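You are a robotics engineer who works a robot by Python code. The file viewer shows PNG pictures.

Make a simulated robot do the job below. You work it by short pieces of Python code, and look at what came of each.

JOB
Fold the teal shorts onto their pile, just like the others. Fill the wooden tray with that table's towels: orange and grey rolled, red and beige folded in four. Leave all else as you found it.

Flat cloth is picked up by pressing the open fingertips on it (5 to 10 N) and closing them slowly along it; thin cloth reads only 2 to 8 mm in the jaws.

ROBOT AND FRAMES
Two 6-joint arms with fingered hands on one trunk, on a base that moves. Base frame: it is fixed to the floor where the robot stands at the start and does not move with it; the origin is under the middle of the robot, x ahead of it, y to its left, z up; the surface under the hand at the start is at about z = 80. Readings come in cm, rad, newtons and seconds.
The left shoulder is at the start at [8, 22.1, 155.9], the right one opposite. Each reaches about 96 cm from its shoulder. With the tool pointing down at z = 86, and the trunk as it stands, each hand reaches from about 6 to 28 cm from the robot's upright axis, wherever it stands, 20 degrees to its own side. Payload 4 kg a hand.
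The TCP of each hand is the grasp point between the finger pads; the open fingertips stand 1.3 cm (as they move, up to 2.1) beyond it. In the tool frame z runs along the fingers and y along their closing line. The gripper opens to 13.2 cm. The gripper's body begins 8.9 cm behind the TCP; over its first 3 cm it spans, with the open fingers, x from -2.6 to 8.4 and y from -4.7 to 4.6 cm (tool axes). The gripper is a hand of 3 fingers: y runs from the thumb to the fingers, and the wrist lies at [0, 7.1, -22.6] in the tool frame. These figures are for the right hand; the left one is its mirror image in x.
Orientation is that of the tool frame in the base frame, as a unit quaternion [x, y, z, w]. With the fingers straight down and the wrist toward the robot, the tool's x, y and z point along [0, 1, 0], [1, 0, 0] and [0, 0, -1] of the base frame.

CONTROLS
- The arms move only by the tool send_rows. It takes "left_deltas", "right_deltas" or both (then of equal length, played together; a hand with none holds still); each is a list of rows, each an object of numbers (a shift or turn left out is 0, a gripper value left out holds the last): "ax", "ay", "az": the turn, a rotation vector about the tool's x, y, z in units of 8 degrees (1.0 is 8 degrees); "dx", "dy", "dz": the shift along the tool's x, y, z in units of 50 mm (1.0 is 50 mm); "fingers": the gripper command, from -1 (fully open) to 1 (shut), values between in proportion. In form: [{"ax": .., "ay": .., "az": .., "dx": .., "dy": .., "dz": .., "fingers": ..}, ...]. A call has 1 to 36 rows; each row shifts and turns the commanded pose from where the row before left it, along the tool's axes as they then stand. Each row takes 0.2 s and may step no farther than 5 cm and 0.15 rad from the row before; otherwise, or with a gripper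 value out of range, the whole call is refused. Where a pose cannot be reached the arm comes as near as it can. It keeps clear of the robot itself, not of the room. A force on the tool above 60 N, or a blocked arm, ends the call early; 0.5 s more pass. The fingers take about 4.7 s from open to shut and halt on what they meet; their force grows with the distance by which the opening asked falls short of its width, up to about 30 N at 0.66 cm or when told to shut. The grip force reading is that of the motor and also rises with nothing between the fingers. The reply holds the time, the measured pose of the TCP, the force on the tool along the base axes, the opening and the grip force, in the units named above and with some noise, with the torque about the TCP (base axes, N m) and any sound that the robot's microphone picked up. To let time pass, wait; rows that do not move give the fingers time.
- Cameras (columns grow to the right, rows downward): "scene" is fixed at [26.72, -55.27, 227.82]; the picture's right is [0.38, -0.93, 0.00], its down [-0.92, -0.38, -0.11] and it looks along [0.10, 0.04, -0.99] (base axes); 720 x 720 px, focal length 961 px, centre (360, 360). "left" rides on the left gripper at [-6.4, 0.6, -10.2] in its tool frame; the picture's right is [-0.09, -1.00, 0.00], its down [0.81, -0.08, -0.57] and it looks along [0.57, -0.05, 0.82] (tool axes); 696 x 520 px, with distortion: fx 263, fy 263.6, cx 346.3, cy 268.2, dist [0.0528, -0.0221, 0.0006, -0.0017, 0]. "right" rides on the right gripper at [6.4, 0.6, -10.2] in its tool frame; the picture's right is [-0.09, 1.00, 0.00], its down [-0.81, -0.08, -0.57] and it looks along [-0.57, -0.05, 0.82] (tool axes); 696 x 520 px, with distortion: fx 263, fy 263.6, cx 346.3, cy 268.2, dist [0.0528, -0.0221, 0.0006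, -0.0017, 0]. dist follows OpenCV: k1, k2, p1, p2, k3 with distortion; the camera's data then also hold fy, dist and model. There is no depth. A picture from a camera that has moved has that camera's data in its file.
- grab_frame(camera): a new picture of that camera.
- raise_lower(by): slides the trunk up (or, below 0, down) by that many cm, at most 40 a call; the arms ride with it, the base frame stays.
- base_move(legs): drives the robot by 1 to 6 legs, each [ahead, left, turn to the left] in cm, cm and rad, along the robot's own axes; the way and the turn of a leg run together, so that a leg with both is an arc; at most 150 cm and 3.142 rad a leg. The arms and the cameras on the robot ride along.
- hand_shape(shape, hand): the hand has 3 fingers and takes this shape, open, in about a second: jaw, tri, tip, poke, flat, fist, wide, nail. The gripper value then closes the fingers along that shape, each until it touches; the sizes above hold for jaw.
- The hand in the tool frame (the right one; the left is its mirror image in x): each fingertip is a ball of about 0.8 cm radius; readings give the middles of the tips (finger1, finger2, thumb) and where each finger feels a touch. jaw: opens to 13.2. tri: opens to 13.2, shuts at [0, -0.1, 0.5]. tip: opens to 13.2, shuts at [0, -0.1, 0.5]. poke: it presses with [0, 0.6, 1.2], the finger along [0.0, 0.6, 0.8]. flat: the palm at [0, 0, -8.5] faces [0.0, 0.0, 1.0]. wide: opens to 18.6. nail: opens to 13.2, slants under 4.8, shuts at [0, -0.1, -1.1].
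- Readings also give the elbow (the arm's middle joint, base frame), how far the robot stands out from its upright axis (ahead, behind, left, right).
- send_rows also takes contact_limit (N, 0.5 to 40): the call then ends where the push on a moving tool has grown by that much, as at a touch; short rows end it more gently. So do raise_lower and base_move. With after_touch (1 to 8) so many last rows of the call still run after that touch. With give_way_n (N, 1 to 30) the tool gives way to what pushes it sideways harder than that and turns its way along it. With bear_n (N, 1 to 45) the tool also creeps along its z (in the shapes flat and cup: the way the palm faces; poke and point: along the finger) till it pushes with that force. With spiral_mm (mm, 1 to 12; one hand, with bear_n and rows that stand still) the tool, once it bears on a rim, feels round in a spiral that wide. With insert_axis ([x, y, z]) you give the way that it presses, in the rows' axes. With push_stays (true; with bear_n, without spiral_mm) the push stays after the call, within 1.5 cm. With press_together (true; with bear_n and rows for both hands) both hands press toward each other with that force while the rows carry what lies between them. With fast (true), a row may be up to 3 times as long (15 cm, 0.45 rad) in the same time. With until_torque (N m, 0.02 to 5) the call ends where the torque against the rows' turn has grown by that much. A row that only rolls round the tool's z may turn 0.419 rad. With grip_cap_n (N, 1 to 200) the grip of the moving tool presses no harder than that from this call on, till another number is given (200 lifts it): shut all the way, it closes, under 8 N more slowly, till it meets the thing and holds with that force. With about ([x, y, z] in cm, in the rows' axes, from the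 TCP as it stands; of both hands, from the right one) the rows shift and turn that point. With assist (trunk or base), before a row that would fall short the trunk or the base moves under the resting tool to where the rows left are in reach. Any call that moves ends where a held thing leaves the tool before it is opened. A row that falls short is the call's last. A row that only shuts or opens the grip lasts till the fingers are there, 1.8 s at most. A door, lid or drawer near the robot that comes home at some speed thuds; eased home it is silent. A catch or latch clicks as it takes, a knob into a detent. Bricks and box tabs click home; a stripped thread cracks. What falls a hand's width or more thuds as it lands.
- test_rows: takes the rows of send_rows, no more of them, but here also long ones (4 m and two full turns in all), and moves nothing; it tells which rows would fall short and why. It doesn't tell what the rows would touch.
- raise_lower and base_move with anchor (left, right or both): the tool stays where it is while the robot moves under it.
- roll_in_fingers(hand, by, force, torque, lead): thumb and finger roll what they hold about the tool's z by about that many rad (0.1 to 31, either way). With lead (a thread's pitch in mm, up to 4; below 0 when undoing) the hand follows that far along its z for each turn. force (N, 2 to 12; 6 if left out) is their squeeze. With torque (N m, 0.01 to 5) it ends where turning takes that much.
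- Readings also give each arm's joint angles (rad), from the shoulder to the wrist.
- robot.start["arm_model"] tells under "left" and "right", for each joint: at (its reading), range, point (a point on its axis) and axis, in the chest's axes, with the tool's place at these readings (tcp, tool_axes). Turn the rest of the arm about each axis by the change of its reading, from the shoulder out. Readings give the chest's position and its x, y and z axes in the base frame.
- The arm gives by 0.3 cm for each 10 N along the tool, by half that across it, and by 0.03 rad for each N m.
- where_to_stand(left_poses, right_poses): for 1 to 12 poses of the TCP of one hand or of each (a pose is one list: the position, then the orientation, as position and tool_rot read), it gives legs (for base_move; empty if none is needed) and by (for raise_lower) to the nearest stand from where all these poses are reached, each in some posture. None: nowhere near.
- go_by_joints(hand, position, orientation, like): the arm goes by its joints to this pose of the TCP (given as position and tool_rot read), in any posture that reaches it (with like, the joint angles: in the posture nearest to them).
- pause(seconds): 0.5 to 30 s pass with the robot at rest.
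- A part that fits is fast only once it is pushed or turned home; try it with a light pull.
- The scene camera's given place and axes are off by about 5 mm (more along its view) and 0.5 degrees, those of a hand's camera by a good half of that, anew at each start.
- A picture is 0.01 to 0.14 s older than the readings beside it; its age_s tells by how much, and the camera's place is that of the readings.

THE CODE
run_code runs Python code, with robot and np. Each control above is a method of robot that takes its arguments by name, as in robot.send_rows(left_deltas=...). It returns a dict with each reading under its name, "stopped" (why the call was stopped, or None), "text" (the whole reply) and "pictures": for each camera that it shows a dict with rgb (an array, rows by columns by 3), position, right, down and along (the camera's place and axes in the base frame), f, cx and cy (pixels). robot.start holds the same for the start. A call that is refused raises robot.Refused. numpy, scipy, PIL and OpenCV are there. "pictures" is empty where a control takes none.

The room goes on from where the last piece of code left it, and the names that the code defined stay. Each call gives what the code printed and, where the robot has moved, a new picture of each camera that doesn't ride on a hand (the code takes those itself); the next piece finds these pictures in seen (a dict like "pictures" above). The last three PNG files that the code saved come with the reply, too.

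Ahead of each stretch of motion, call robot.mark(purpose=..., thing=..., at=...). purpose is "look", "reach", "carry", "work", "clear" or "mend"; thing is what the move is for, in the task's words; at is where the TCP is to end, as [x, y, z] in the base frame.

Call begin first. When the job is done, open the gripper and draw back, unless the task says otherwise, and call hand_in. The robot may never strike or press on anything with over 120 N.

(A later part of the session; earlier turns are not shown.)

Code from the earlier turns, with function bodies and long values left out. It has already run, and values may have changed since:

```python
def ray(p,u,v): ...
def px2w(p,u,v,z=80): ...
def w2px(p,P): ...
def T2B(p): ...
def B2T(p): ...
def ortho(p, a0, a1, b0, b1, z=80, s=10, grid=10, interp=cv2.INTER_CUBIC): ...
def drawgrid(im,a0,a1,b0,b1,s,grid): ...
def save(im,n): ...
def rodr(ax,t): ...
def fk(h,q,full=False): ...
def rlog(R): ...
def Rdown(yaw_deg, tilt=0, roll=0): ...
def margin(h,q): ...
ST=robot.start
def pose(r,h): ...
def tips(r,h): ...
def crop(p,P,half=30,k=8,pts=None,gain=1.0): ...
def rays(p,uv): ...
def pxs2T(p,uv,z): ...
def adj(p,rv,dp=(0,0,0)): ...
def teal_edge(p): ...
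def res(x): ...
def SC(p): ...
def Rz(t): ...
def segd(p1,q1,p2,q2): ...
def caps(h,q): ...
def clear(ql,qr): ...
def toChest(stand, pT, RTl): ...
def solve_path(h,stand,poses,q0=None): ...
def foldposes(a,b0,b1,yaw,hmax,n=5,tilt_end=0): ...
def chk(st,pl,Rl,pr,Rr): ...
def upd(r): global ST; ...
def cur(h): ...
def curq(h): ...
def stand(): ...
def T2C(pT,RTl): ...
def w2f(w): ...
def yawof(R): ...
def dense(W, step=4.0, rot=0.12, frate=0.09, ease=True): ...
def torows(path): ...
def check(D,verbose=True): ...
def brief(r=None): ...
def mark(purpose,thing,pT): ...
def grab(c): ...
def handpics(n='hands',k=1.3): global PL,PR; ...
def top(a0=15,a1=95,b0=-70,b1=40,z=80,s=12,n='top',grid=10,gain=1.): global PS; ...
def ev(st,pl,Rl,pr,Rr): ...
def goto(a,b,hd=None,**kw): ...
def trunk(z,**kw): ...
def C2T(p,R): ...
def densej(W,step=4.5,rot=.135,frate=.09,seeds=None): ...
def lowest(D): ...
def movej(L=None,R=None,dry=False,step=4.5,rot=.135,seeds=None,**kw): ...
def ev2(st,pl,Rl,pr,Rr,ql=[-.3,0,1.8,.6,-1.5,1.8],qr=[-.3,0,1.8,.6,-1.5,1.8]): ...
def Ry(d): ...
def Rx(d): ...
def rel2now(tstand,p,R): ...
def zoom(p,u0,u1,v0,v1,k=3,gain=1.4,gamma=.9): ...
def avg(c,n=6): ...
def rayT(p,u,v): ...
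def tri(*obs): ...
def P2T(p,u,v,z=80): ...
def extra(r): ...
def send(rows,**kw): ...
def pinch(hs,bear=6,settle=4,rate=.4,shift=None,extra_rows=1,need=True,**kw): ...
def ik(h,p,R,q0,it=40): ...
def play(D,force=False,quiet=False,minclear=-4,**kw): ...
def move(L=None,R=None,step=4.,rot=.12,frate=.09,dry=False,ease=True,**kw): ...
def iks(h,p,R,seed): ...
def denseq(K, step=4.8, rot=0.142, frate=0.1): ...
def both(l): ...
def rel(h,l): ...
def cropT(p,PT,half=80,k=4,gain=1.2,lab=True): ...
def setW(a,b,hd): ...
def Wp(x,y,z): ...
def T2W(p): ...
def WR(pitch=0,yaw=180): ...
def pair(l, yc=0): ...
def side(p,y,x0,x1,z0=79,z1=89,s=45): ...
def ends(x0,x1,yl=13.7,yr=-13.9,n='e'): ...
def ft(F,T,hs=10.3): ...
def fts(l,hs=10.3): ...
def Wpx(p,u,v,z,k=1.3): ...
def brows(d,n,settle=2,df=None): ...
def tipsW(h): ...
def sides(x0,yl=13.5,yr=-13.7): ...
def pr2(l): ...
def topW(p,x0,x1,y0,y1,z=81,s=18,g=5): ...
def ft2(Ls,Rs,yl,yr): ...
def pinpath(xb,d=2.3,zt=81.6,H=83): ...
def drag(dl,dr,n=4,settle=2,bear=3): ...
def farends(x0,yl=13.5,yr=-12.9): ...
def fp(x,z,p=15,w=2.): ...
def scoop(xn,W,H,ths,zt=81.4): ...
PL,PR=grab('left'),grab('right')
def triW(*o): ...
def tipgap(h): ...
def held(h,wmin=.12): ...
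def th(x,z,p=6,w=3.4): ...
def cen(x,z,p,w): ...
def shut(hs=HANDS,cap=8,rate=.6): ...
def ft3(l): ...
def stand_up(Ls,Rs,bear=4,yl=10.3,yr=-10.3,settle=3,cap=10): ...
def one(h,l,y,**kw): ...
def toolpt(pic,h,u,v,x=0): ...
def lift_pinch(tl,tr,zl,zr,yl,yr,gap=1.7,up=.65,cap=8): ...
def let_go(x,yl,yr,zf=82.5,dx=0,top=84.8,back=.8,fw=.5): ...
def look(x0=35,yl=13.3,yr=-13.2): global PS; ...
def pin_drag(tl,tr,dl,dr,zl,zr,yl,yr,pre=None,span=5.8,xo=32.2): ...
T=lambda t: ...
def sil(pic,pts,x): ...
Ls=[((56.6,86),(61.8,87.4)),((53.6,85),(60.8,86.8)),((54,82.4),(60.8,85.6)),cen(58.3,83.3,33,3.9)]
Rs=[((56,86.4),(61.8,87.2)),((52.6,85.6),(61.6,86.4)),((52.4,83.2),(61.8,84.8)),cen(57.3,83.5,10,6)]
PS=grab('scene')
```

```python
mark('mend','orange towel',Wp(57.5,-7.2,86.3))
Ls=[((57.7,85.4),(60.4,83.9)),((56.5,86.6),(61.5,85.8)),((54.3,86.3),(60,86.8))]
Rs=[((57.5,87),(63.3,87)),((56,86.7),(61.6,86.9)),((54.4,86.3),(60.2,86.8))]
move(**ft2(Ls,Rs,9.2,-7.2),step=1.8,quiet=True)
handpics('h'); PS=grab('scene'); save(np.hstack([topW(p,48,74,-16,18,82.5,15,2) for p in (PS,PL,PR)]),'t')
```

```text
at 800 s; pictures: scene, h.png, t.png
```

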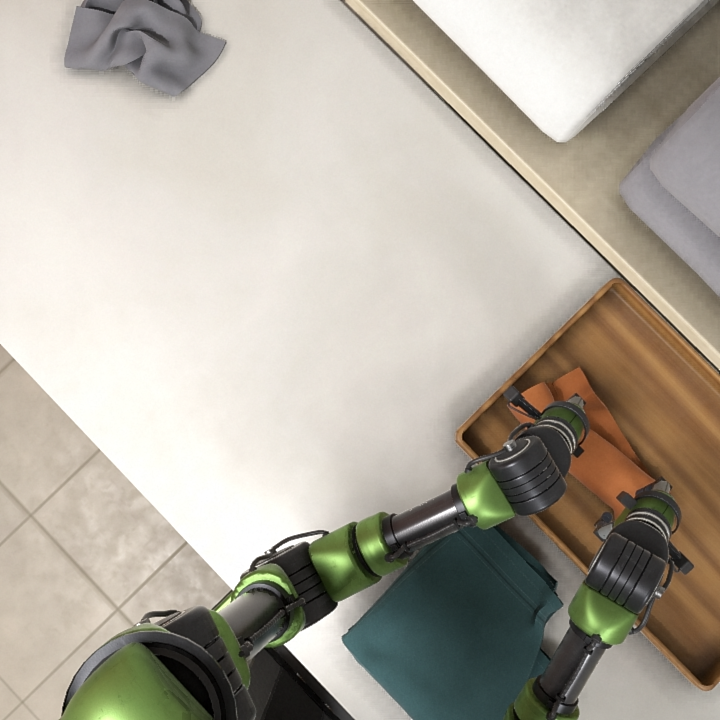

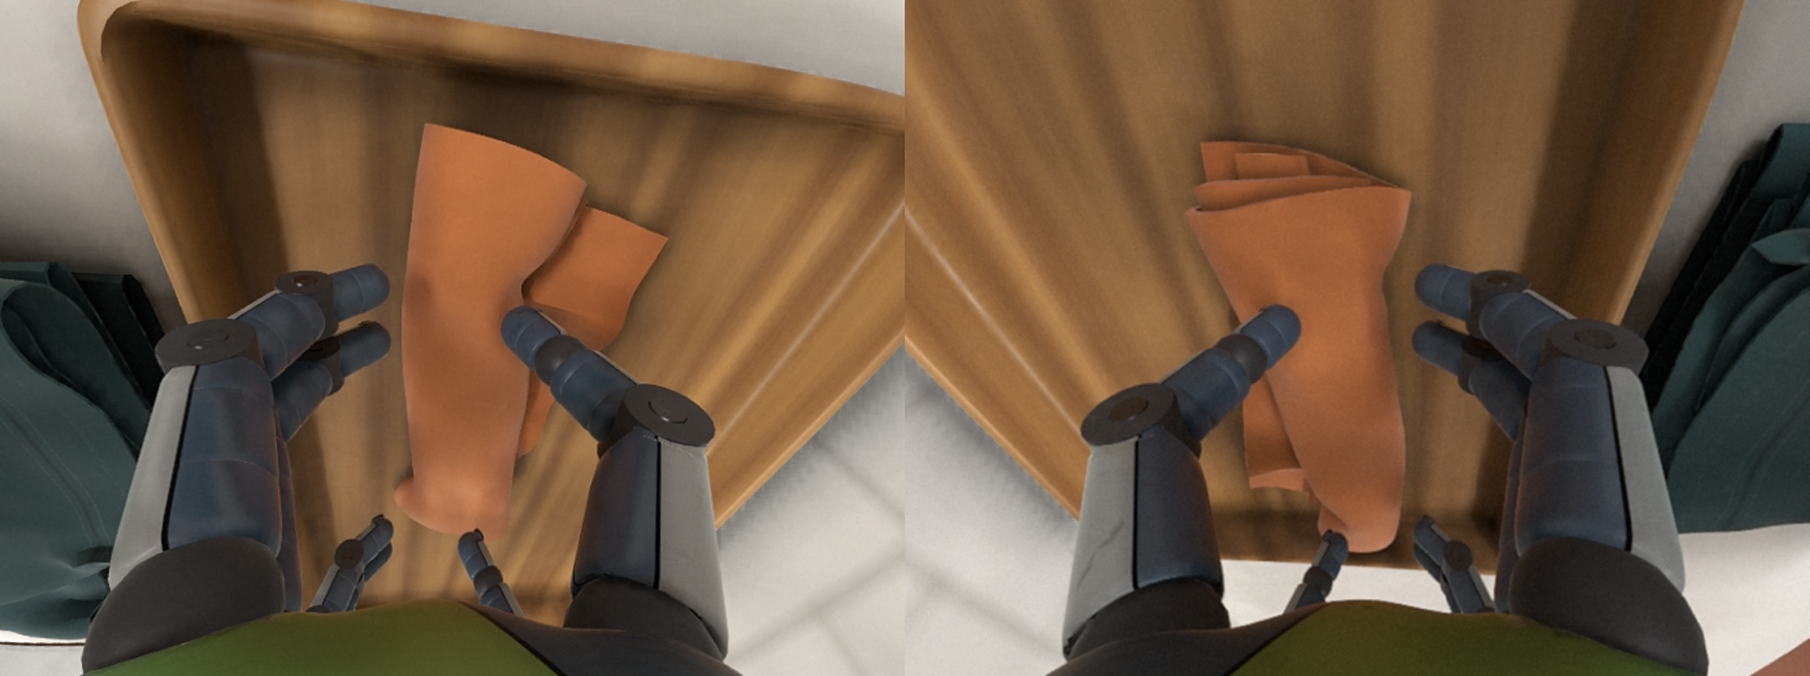

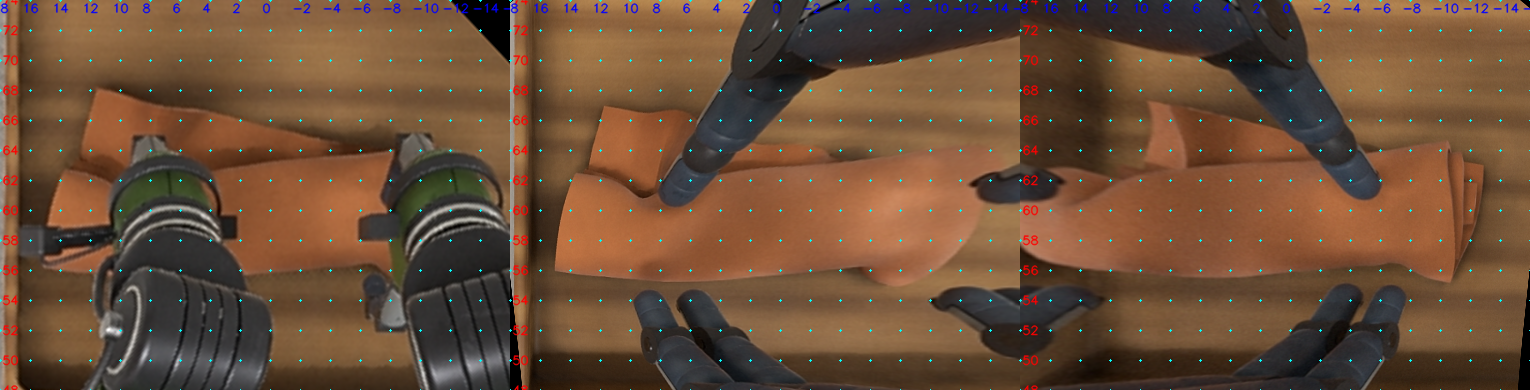

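```python
import linecache
handpics('h'); PS=grab('scene'); save(PS['rgb'],'s')
save(np.hstack([topW(p,46,74,-18,20,83,12,2) for p in (PS,PL,PR)]),'t')
print(stand(), tipsW('left'),tipsW('right'))
```

```text
(np.float64(10.845737194151857), np.float64(-65.09427459243547), -0.2706071813565998, 136.55) [[54.3 10.4 86.3]
 [54.3  8.  86.2]
 [60.1  9.3 86.9]] [[54.5 -8.4 86.2]
 [54.6 -6.1 86.2]
 [60.3 -7.3 86.9]]
at 800 s; pictures: h.png, s.png, t.png
```

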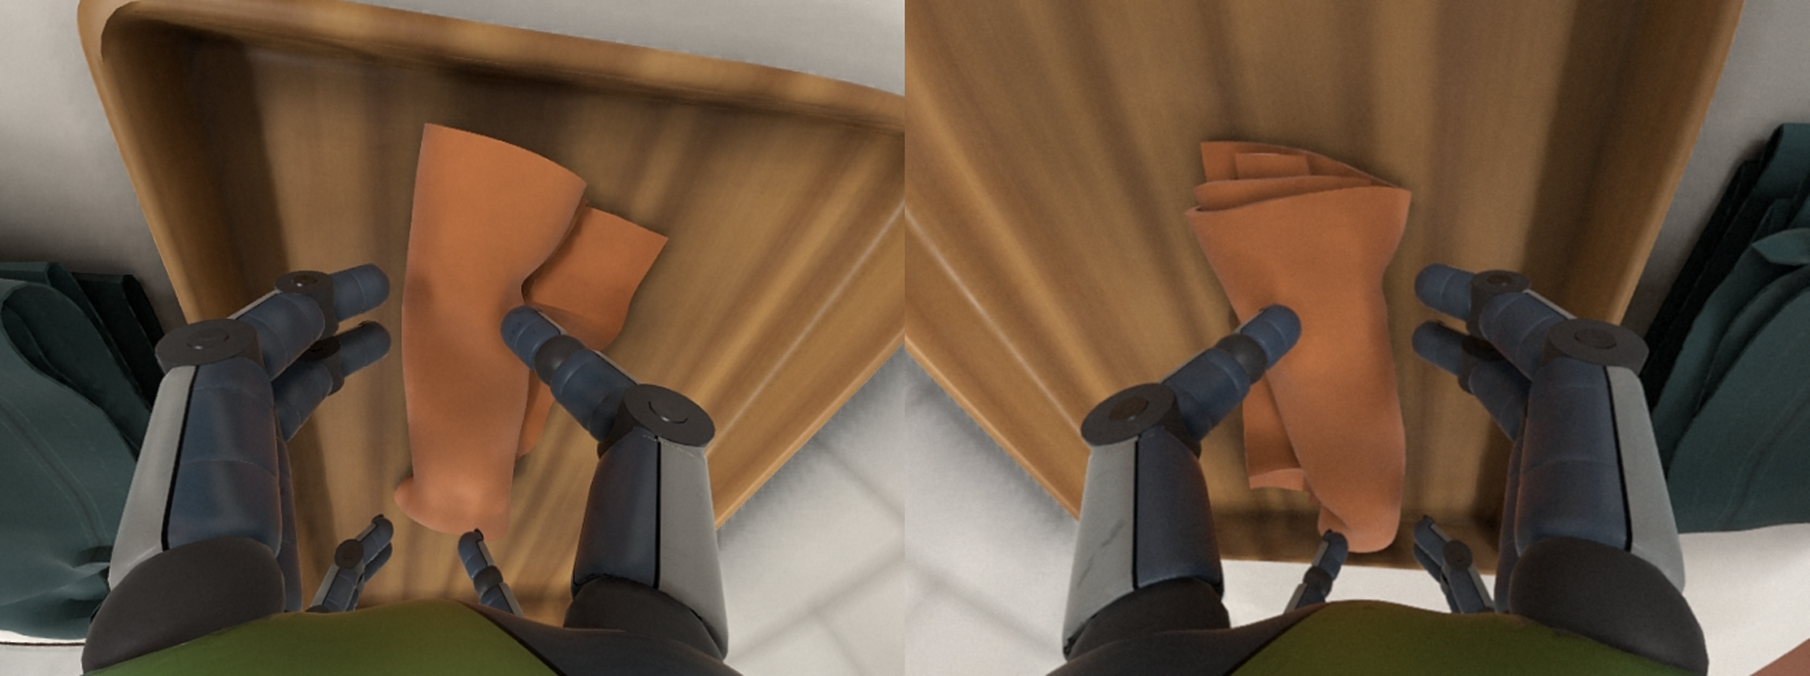

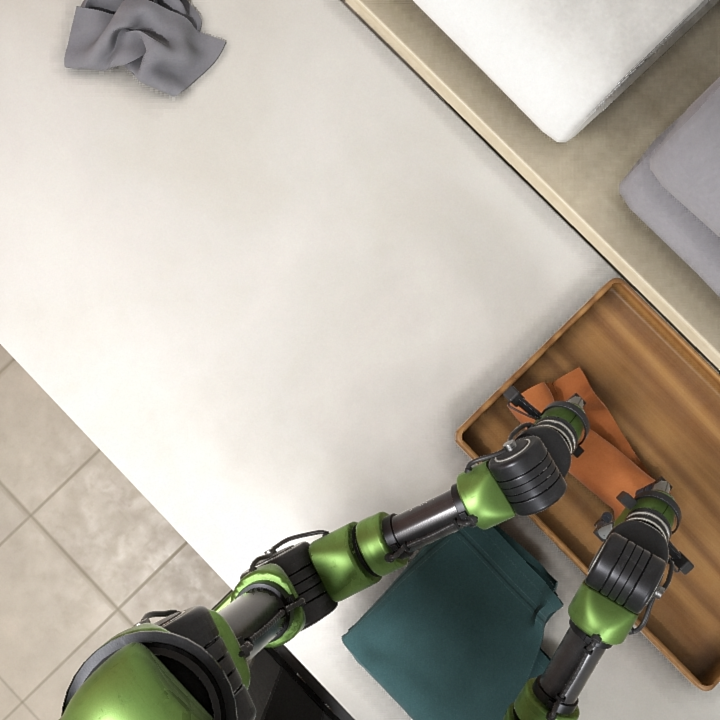

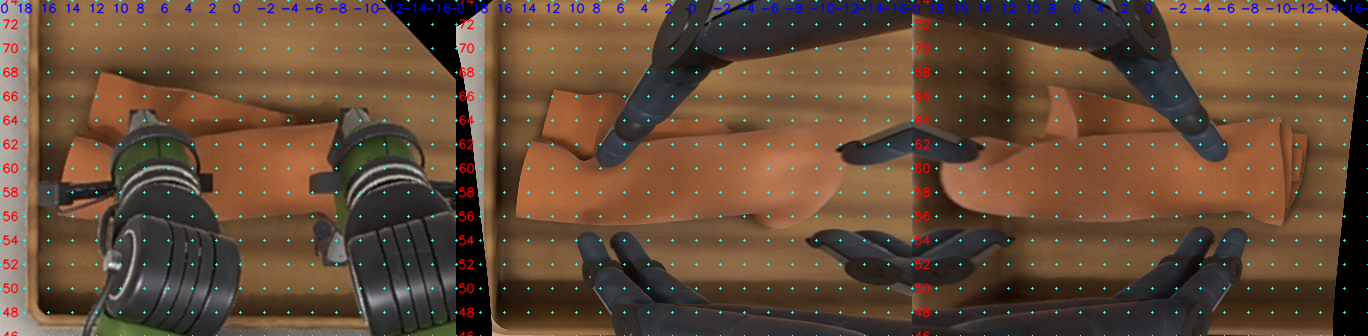

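```python
mark('reach','orange towel',Wp(58,9.2,83))
Ls=[((54.0,83.6),(59.8,84.4)),((54.2,81.8),(59.7,82.9))]
Rs=[((54.0,83.6),(60.2,84.4)),((54.2,81.8),(60.1,82.9))]
move(**ft2(Ls,Rs,9.2,-7.2),step=1.5,quiet=True,grip_cap_n=8)
print(tipsW('left'),tipsW('right'),ST['left_wrist_force'],ST['right_wrist_force'])
handpics('h')
```

```text
[[54.1 10.3 82. ]
 [54.1  7.9 81.9]
 [59.8  9.1 83.2]] [[54.3 -8.4 82. ]
 [54.2 -6.1 81.9]
 [60.2 -7.2 83.2]] [1.2, -0.6, 3.7] [-1.3, 1.1, 7.8]
at 801 s; pictures: scene, h.png
```

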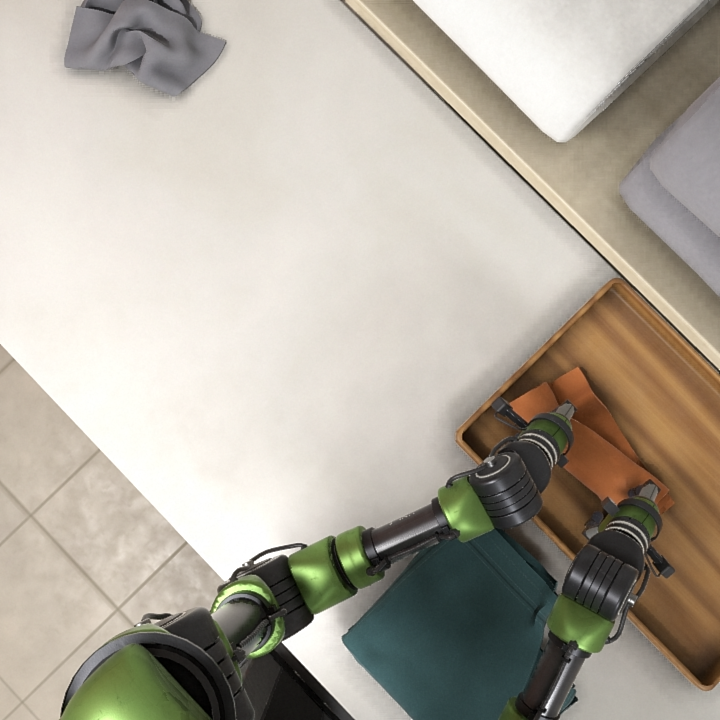

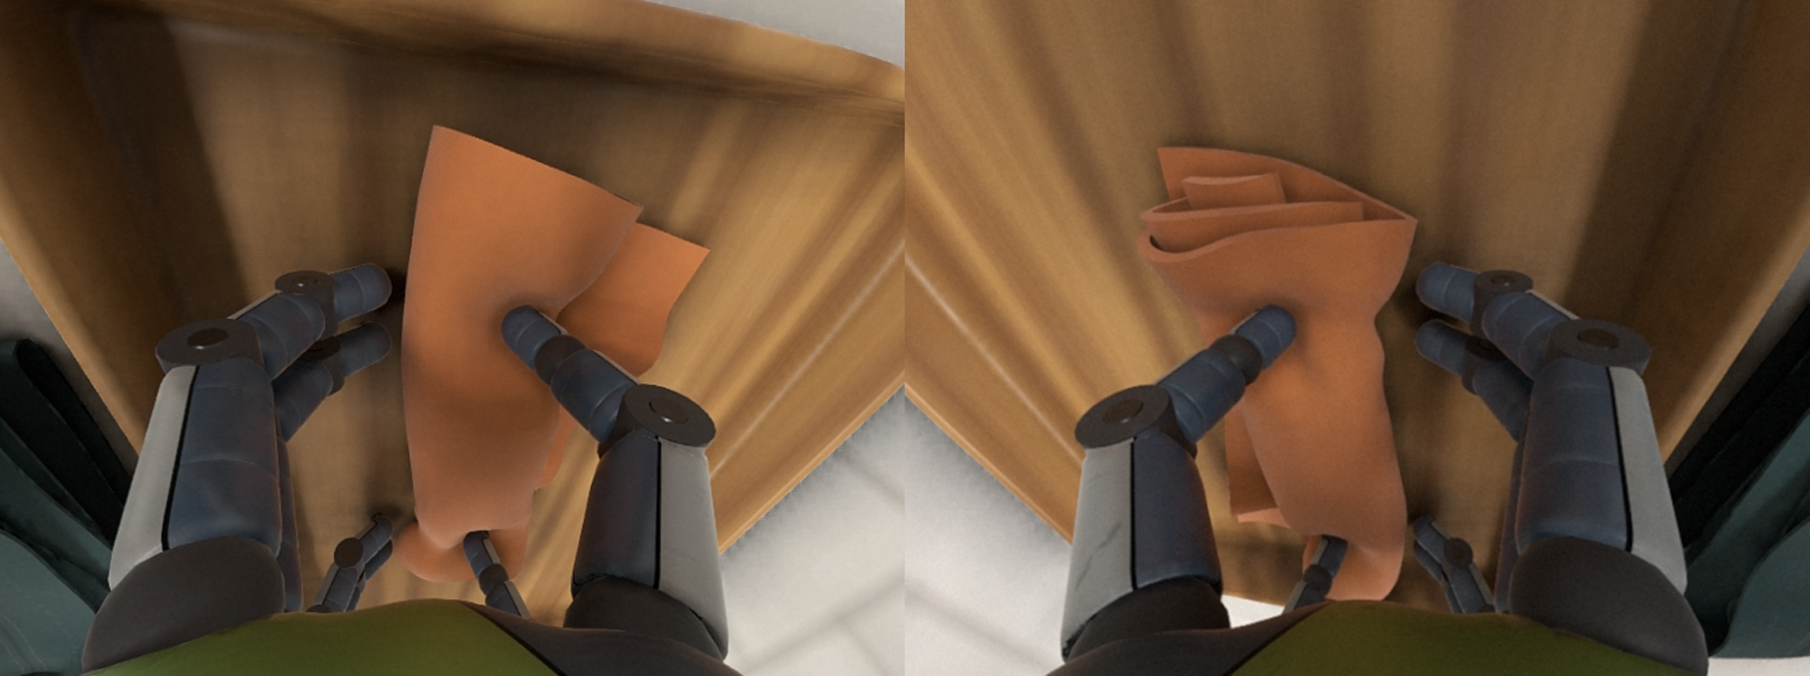

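```python
S=lambda t:[((55.3,81.8),(t,82.9)),((56.3,81.85),(t,82.9)),((57.3,82.6),(t,82.9)),((t-1.9,83.5),(t,82.95))]
move(**ft2(S(59.7),S(60.1),9.2,-7.2),step=1.0,quiet=True,frate=.06,grip_cap_n=8)
print(tipsW('left'),tipsW('right'),ST['left_wrist_force'],ST['right_wrist_force'])
shut(cap=8)
handpics('h')
```

```text
[[57.4 10.4 83.6]
 [57.3  8.1 83.6]
 [60.3  9.2 83. ]] [[58.  -8.4 83.8]
 [57.8 -6.  83.6]
 [60.6 -7.2 83.3]] [1.8, -2.1, 4.1] [2.2, -0.6, 7.1]
L [ 69.8 -55.8  83.6] yaw 180 z [-0.27 -0.   -0.96] w 1.99 g 7.7 F [ 2.  -1.6  4.1] tipz [83.6 83.6 83. ]
R [ 70.2 -72.3  83.7] yaw 180 z [-0.28  0.   -0.96] w 1.72 g 8.0 F [1.8 0.4 7.1] tipz [83.6 83.6 83.3]
t 805.4 stand [ 10.8 -65.1  -0.3 136.6] stopped: None
[3.02, 2.74]
at 805 s; pictures: scene, h.png
```

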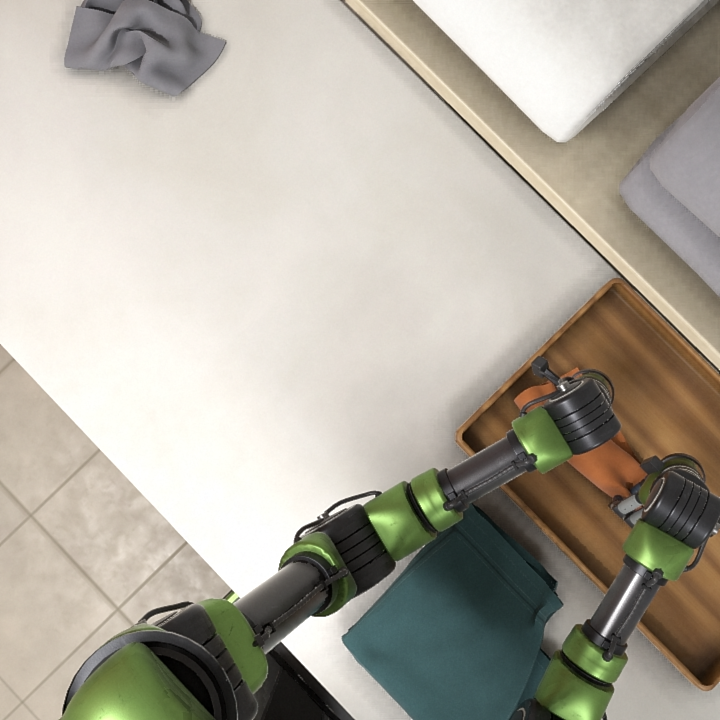

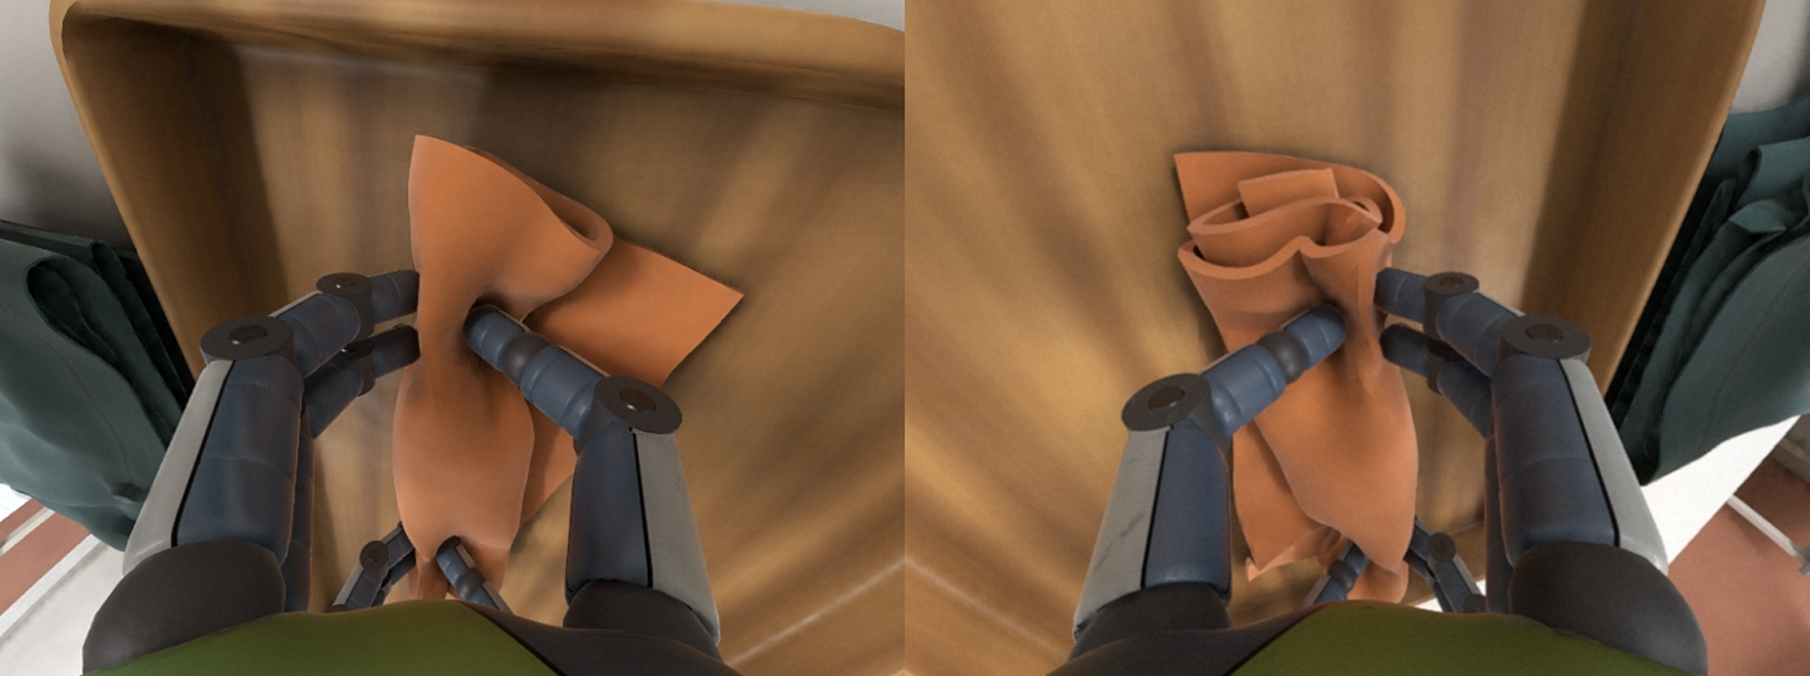

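```python
mark('work','orange towel',Wp(51,9.2,86))
def pr4(l):
    # ((xl,zl),(xr,zr),pitch,yl,yr[,w])
    return dict(L=[(Wp(t[0][0],t[3],t[0][1]),WR(t[2]),t[5] if len(t)>5 else None) for t in l],R=[(Wp(t[1][0],t[4],t[1][1]),WR(t[2]),t[5] if len(t)>5 else None) for t in l])
move(**pr4([((58.3,85.3),(58.7,85.8),-22,9.3,-7.2),((55.5,86.2),(55.7,86.9),-26,9.4,-7.2),((51.5,86.2),(51.5,86.9),-28,9.4,-7.2)]),step=1.8)
handpics('h'); PS=grab('scene')
save(np.hstack([topW(p,44,70,-18,20,82,12,2) for p in (PS,PL,PR)]),'t')
```

```text
8 rows {'left': 'err 0.00@0 marg 0.09 jump 0.06 zlink 102 q [-0.25, 0.33, 1.56, -0.06, -1.69, -2.89]', 'right': 'err 0.00@0 marg 0.13 jump 0.07 zlink 103 q [-0.31, 0.36, 1.54, -0.06, -1.7, -2.86]'} clear 3.5@2
L [ 62.3 -55.7  86. ] yaw -180 z [-0.48  0.   -0.88] w 1.76 g 7.7 F [ 1.3 -0.8  0.3] tipz [86.2 86.3 85.2]
R [ 62.3 -72.3  86.7] yaw 180 z [-0.48  0.   -0.88] w 1.29 g 8.2 F [ 0.1 -0.8  0.1] tipz [86.8 86.8 85.9]
t 808.6 stand [ 10.8 -65.1  -0.3 136.5] stopped: None
at 809 s; pictures: scene, h.png, t.png
```

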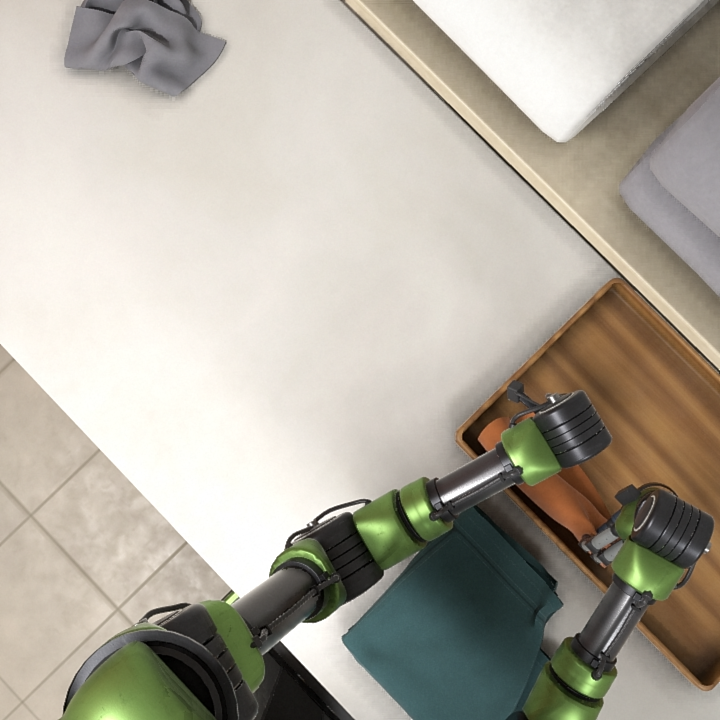

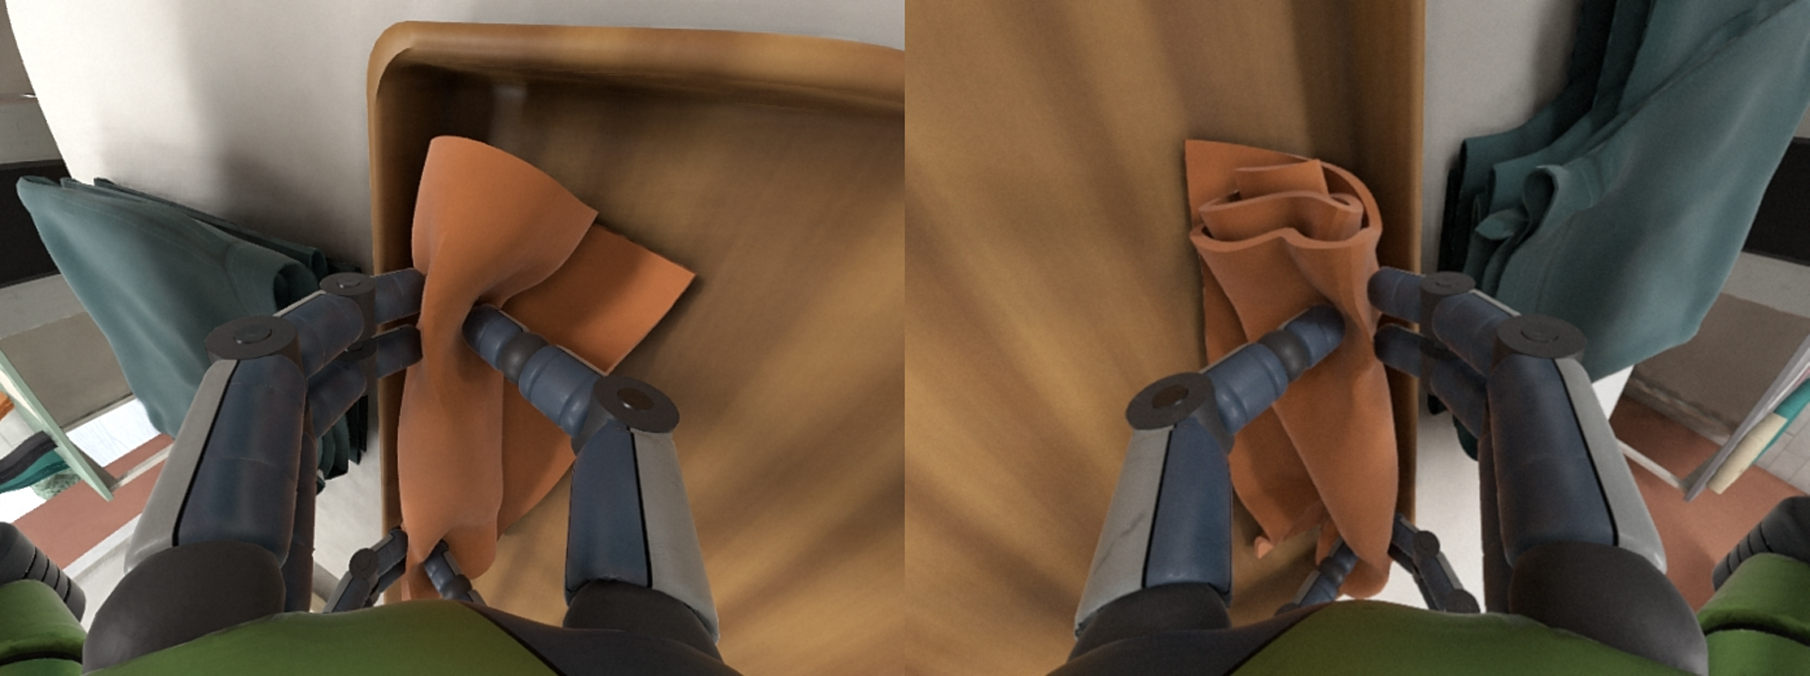

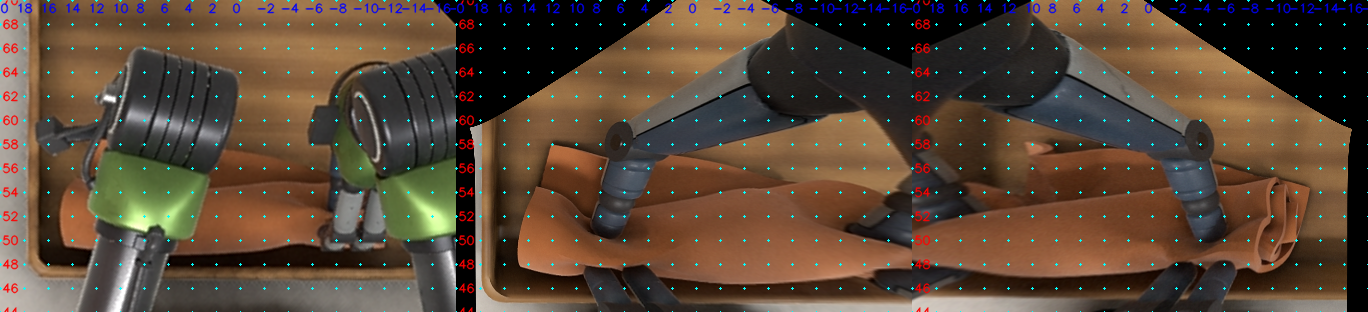

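```python
save(np.hstack([side(PL,14.2,45,60,80,90),side(PR,-10.5,45,60,80,90)]),'e')
save(np.hstack([zoom(PL,270,560,70,330,3),zoom(PR,170,460,70,330,3)]),'z')
```

```text
at 809 s; pictures: e.png, z.png
```

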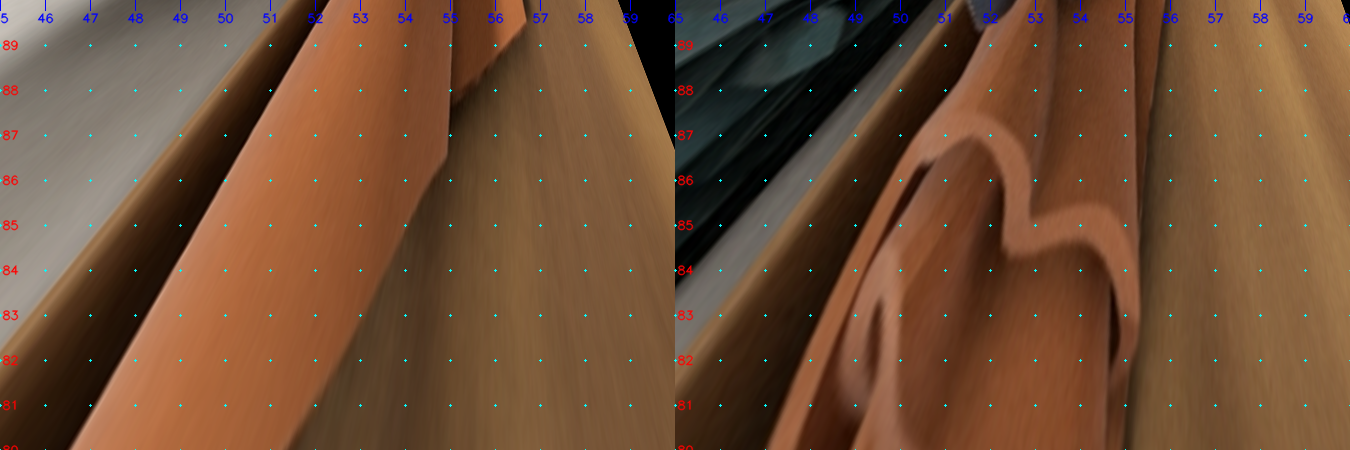

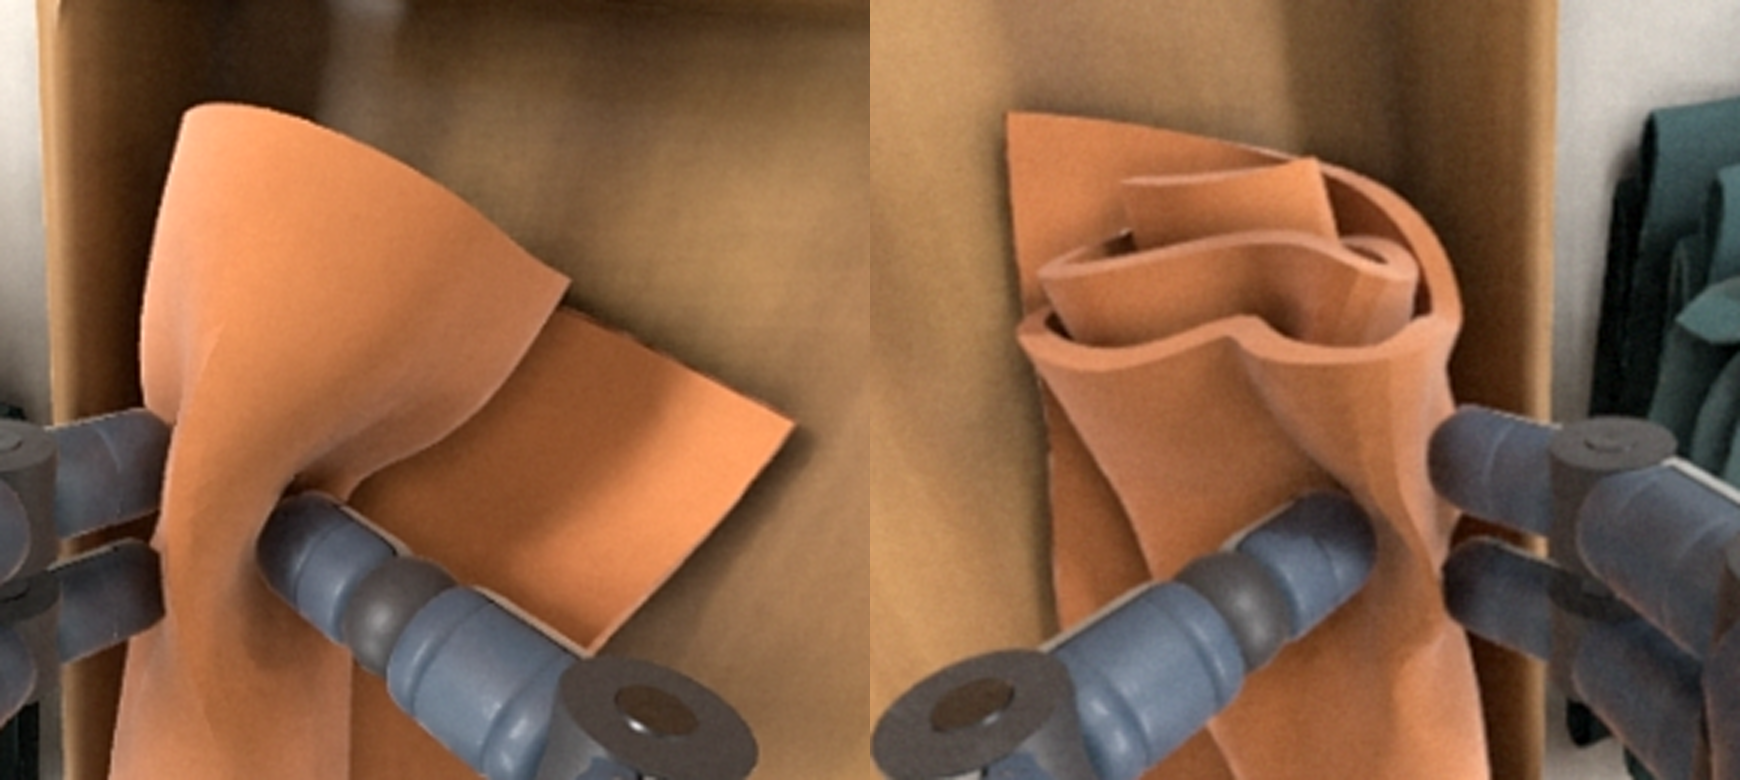

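```python
l=[((51.7,87.0),(51.7,87.8),-42,9.4,-7.2),((52.0,87.0),(52.0,87.8),-54,9.4,-7.2),((53.8,85.6),(53.8,86.0),-55,9.4,-7.2),((55,84.4),(55,84.6),-55,9.4,-7.2)]
D=move(**pr4(l),step=1.5,dry=True)
for ch in (136.5,134,132,130):
    print(ch, ev2((10.85,-65.09,0,ch),Wp(56,9.4,84.2),WR(-56),Wp(56,-7.2,84.2),WR(-56),curq('left'),curq('right')))
```

```text
9 rows {'left': 'err 0.01@7 marg 0.06 jump 0.17 zlink 102 q [-0.2, 0.82, 0.56, 0.05, -1.63, -2.94]', 'right': 'err 0.01@5 marg 0.09 jump 0.17 zlink 103 q [-0.24, 0.87, 0.46, 0.06, -1.58, -2.91]'} clear 3.6@8
every row is in reach
136.5 (False, False)
134 (3.6, 0.05, 0.09, [-0.2, 0.87, 0.51, 0.05, -1.66, -2.95], [-0.24, 0.92, 0.4, 0.07, -1.6, -2.91])
132 (3.6, 0.06, 0.1, [-0.2, 0.83, 0.64, 0.05, -1.75, -2.94], [-0.24, 0.87, 0.57, 0.07, -1.72, -2.91])
130 (3.6, 0.06, 0.1, [-0.2, 0.81, 0.74, 0.05, -1.83, -2.94], [-0.24, 0.84, 0.68, 0.07, -1.8, -2.9])
at 809 s; pictures: scene
```

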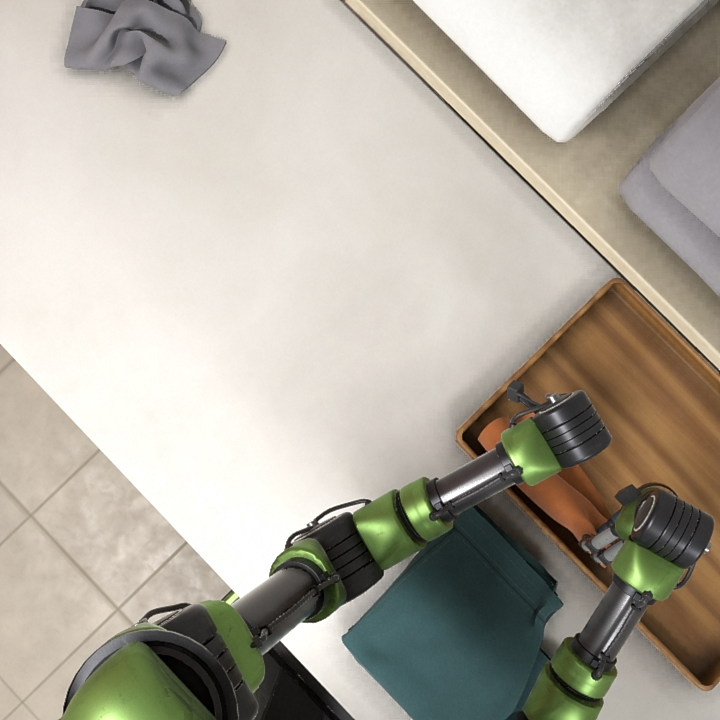

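```python
print(ST['text'][-1500:])
import re
hist=[k for k in linecache.cache if k.startswith('code')]
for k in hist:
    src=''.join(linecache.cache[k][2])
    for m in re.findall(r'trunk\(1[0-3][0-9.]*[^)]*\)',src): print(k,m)
save(np.hstack([zoom(PL,0,300,120,520,2.2),zoom(PR,396,696,120,520,2.2)]),'z')
```

```text
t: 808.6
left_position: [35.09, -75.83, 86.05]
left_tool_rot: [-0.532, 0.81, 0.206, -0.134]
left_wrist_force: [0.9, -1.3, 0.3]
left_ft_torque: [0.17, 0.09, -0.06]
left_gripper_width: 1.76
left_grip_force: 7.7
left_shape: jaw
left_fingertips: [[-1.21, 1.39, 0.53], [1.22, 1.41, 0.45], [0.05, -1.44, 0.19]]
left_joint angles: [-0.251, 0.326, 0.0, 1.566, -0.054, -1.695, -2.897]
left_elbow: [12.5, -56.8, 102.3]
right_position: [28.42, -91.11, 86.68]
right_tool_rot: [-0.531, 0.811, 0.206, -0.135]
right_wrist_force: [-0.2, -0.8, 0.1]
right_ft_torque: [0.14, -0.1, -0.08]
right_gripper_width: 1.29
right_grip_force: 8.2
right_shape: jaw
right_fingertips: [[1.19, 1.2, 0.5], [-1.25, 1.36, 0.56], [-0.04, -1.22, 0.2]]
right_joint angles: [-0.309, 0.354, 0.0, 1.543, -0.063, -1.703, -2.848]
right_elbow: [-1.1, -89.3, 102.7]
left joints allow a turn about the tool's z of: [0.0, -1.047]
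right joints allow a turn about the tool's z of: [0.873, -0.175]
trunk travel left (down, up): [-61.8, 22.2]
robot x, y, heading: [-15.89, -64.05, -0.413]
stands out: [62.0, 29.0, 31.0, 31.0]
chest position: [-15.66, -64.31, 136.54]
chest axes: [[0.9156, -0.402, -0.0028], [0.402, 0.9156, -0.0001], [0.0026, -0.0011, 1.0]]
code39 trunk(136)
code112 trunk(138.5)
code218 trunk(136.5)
at 809 s; pictures: z.png
```

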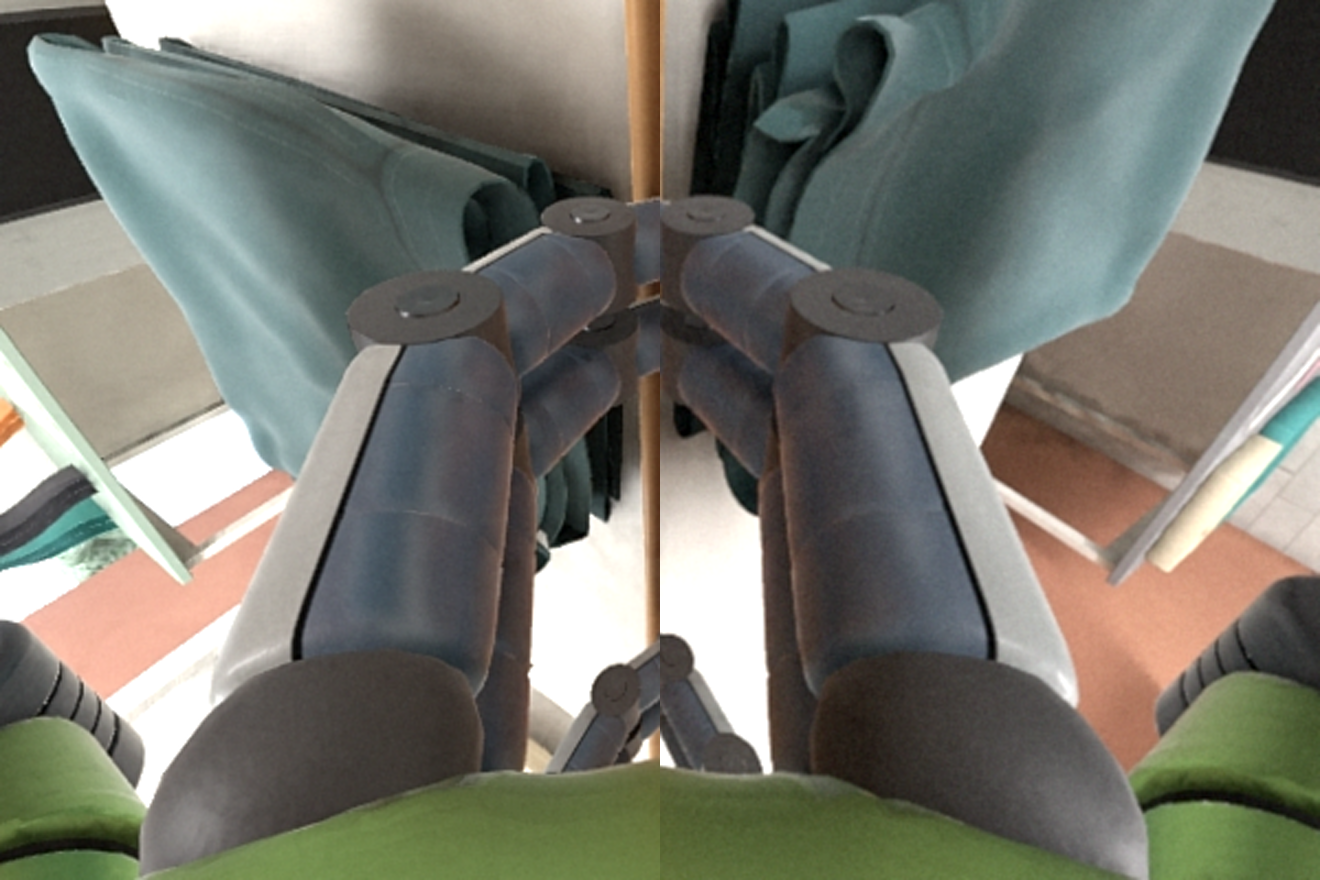

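```python
mark('work','orange towel',Wp(55,9.4,84.4))
trunk(132.5,anchor='both')
move(**pr4(l[:2]),step=1.5)
handpics('h'); PS=grab('scene')
save(np.hstack([topW(p,44,70,-18,20,81.2,12,2) for p in (PS,PL,PR)]),'t')
save(np.hstack([side(PL,14.2,45,60,80,90),side(PR,-10.5,45,60,80,90)]),'e')
```

```text
L [ 62.4 -55.7  86.2] yaw -180 z [-0.47  0.   -0.88] w 1.76 g 8.2 F [ 0.8 -0.2  0. ] tipz [86.4 86.4 85.3]
R [ 62.3 -72.3  86.7] yaw 180 z [-0.47  0.   -0.88] w 1.29 g 8.1 F [ 0.6 -1.2 -0.1] tipz [86.8 86.8 86. ]
t 809.8 stand [ 10.8 -65.1  -0.3 132.6] stopped: None
6 rows {'left': 'err 0.00@0 marg 0.04 jump 0.13 zlink 99 q [-0.21, 0.63, 1.1, 0.05, -1.97, -2.91]', 'right': 'err 0.00@0 marg 0.04 jump 0.14 zlink 99 q [-0.26, 0.65, 1.08, 0.07, -1.97, -2.87]'} clear 3.6@6
L [ 62.8 -55.7  87. ] yaw 180 z [-0.81  0.   -0.59] w 1.64 g 8.8 F [ 0.3 -0.5  0.8] tipz [87.8 87.9 85.6]
R [ 62.8 -72.4  87.8] yaw -180 z [-0.81 -0.   -0.58] w 1.33 g 7.6 F [ 0.9 -2.6 -0.4] tipz [88.5 88.5 86.7]
t 811.6 stand [ 10.8 -65.1  -0.3 132.6] stopped: None
at 812 s; pictures: scene, h.png, t.png, e.png
```

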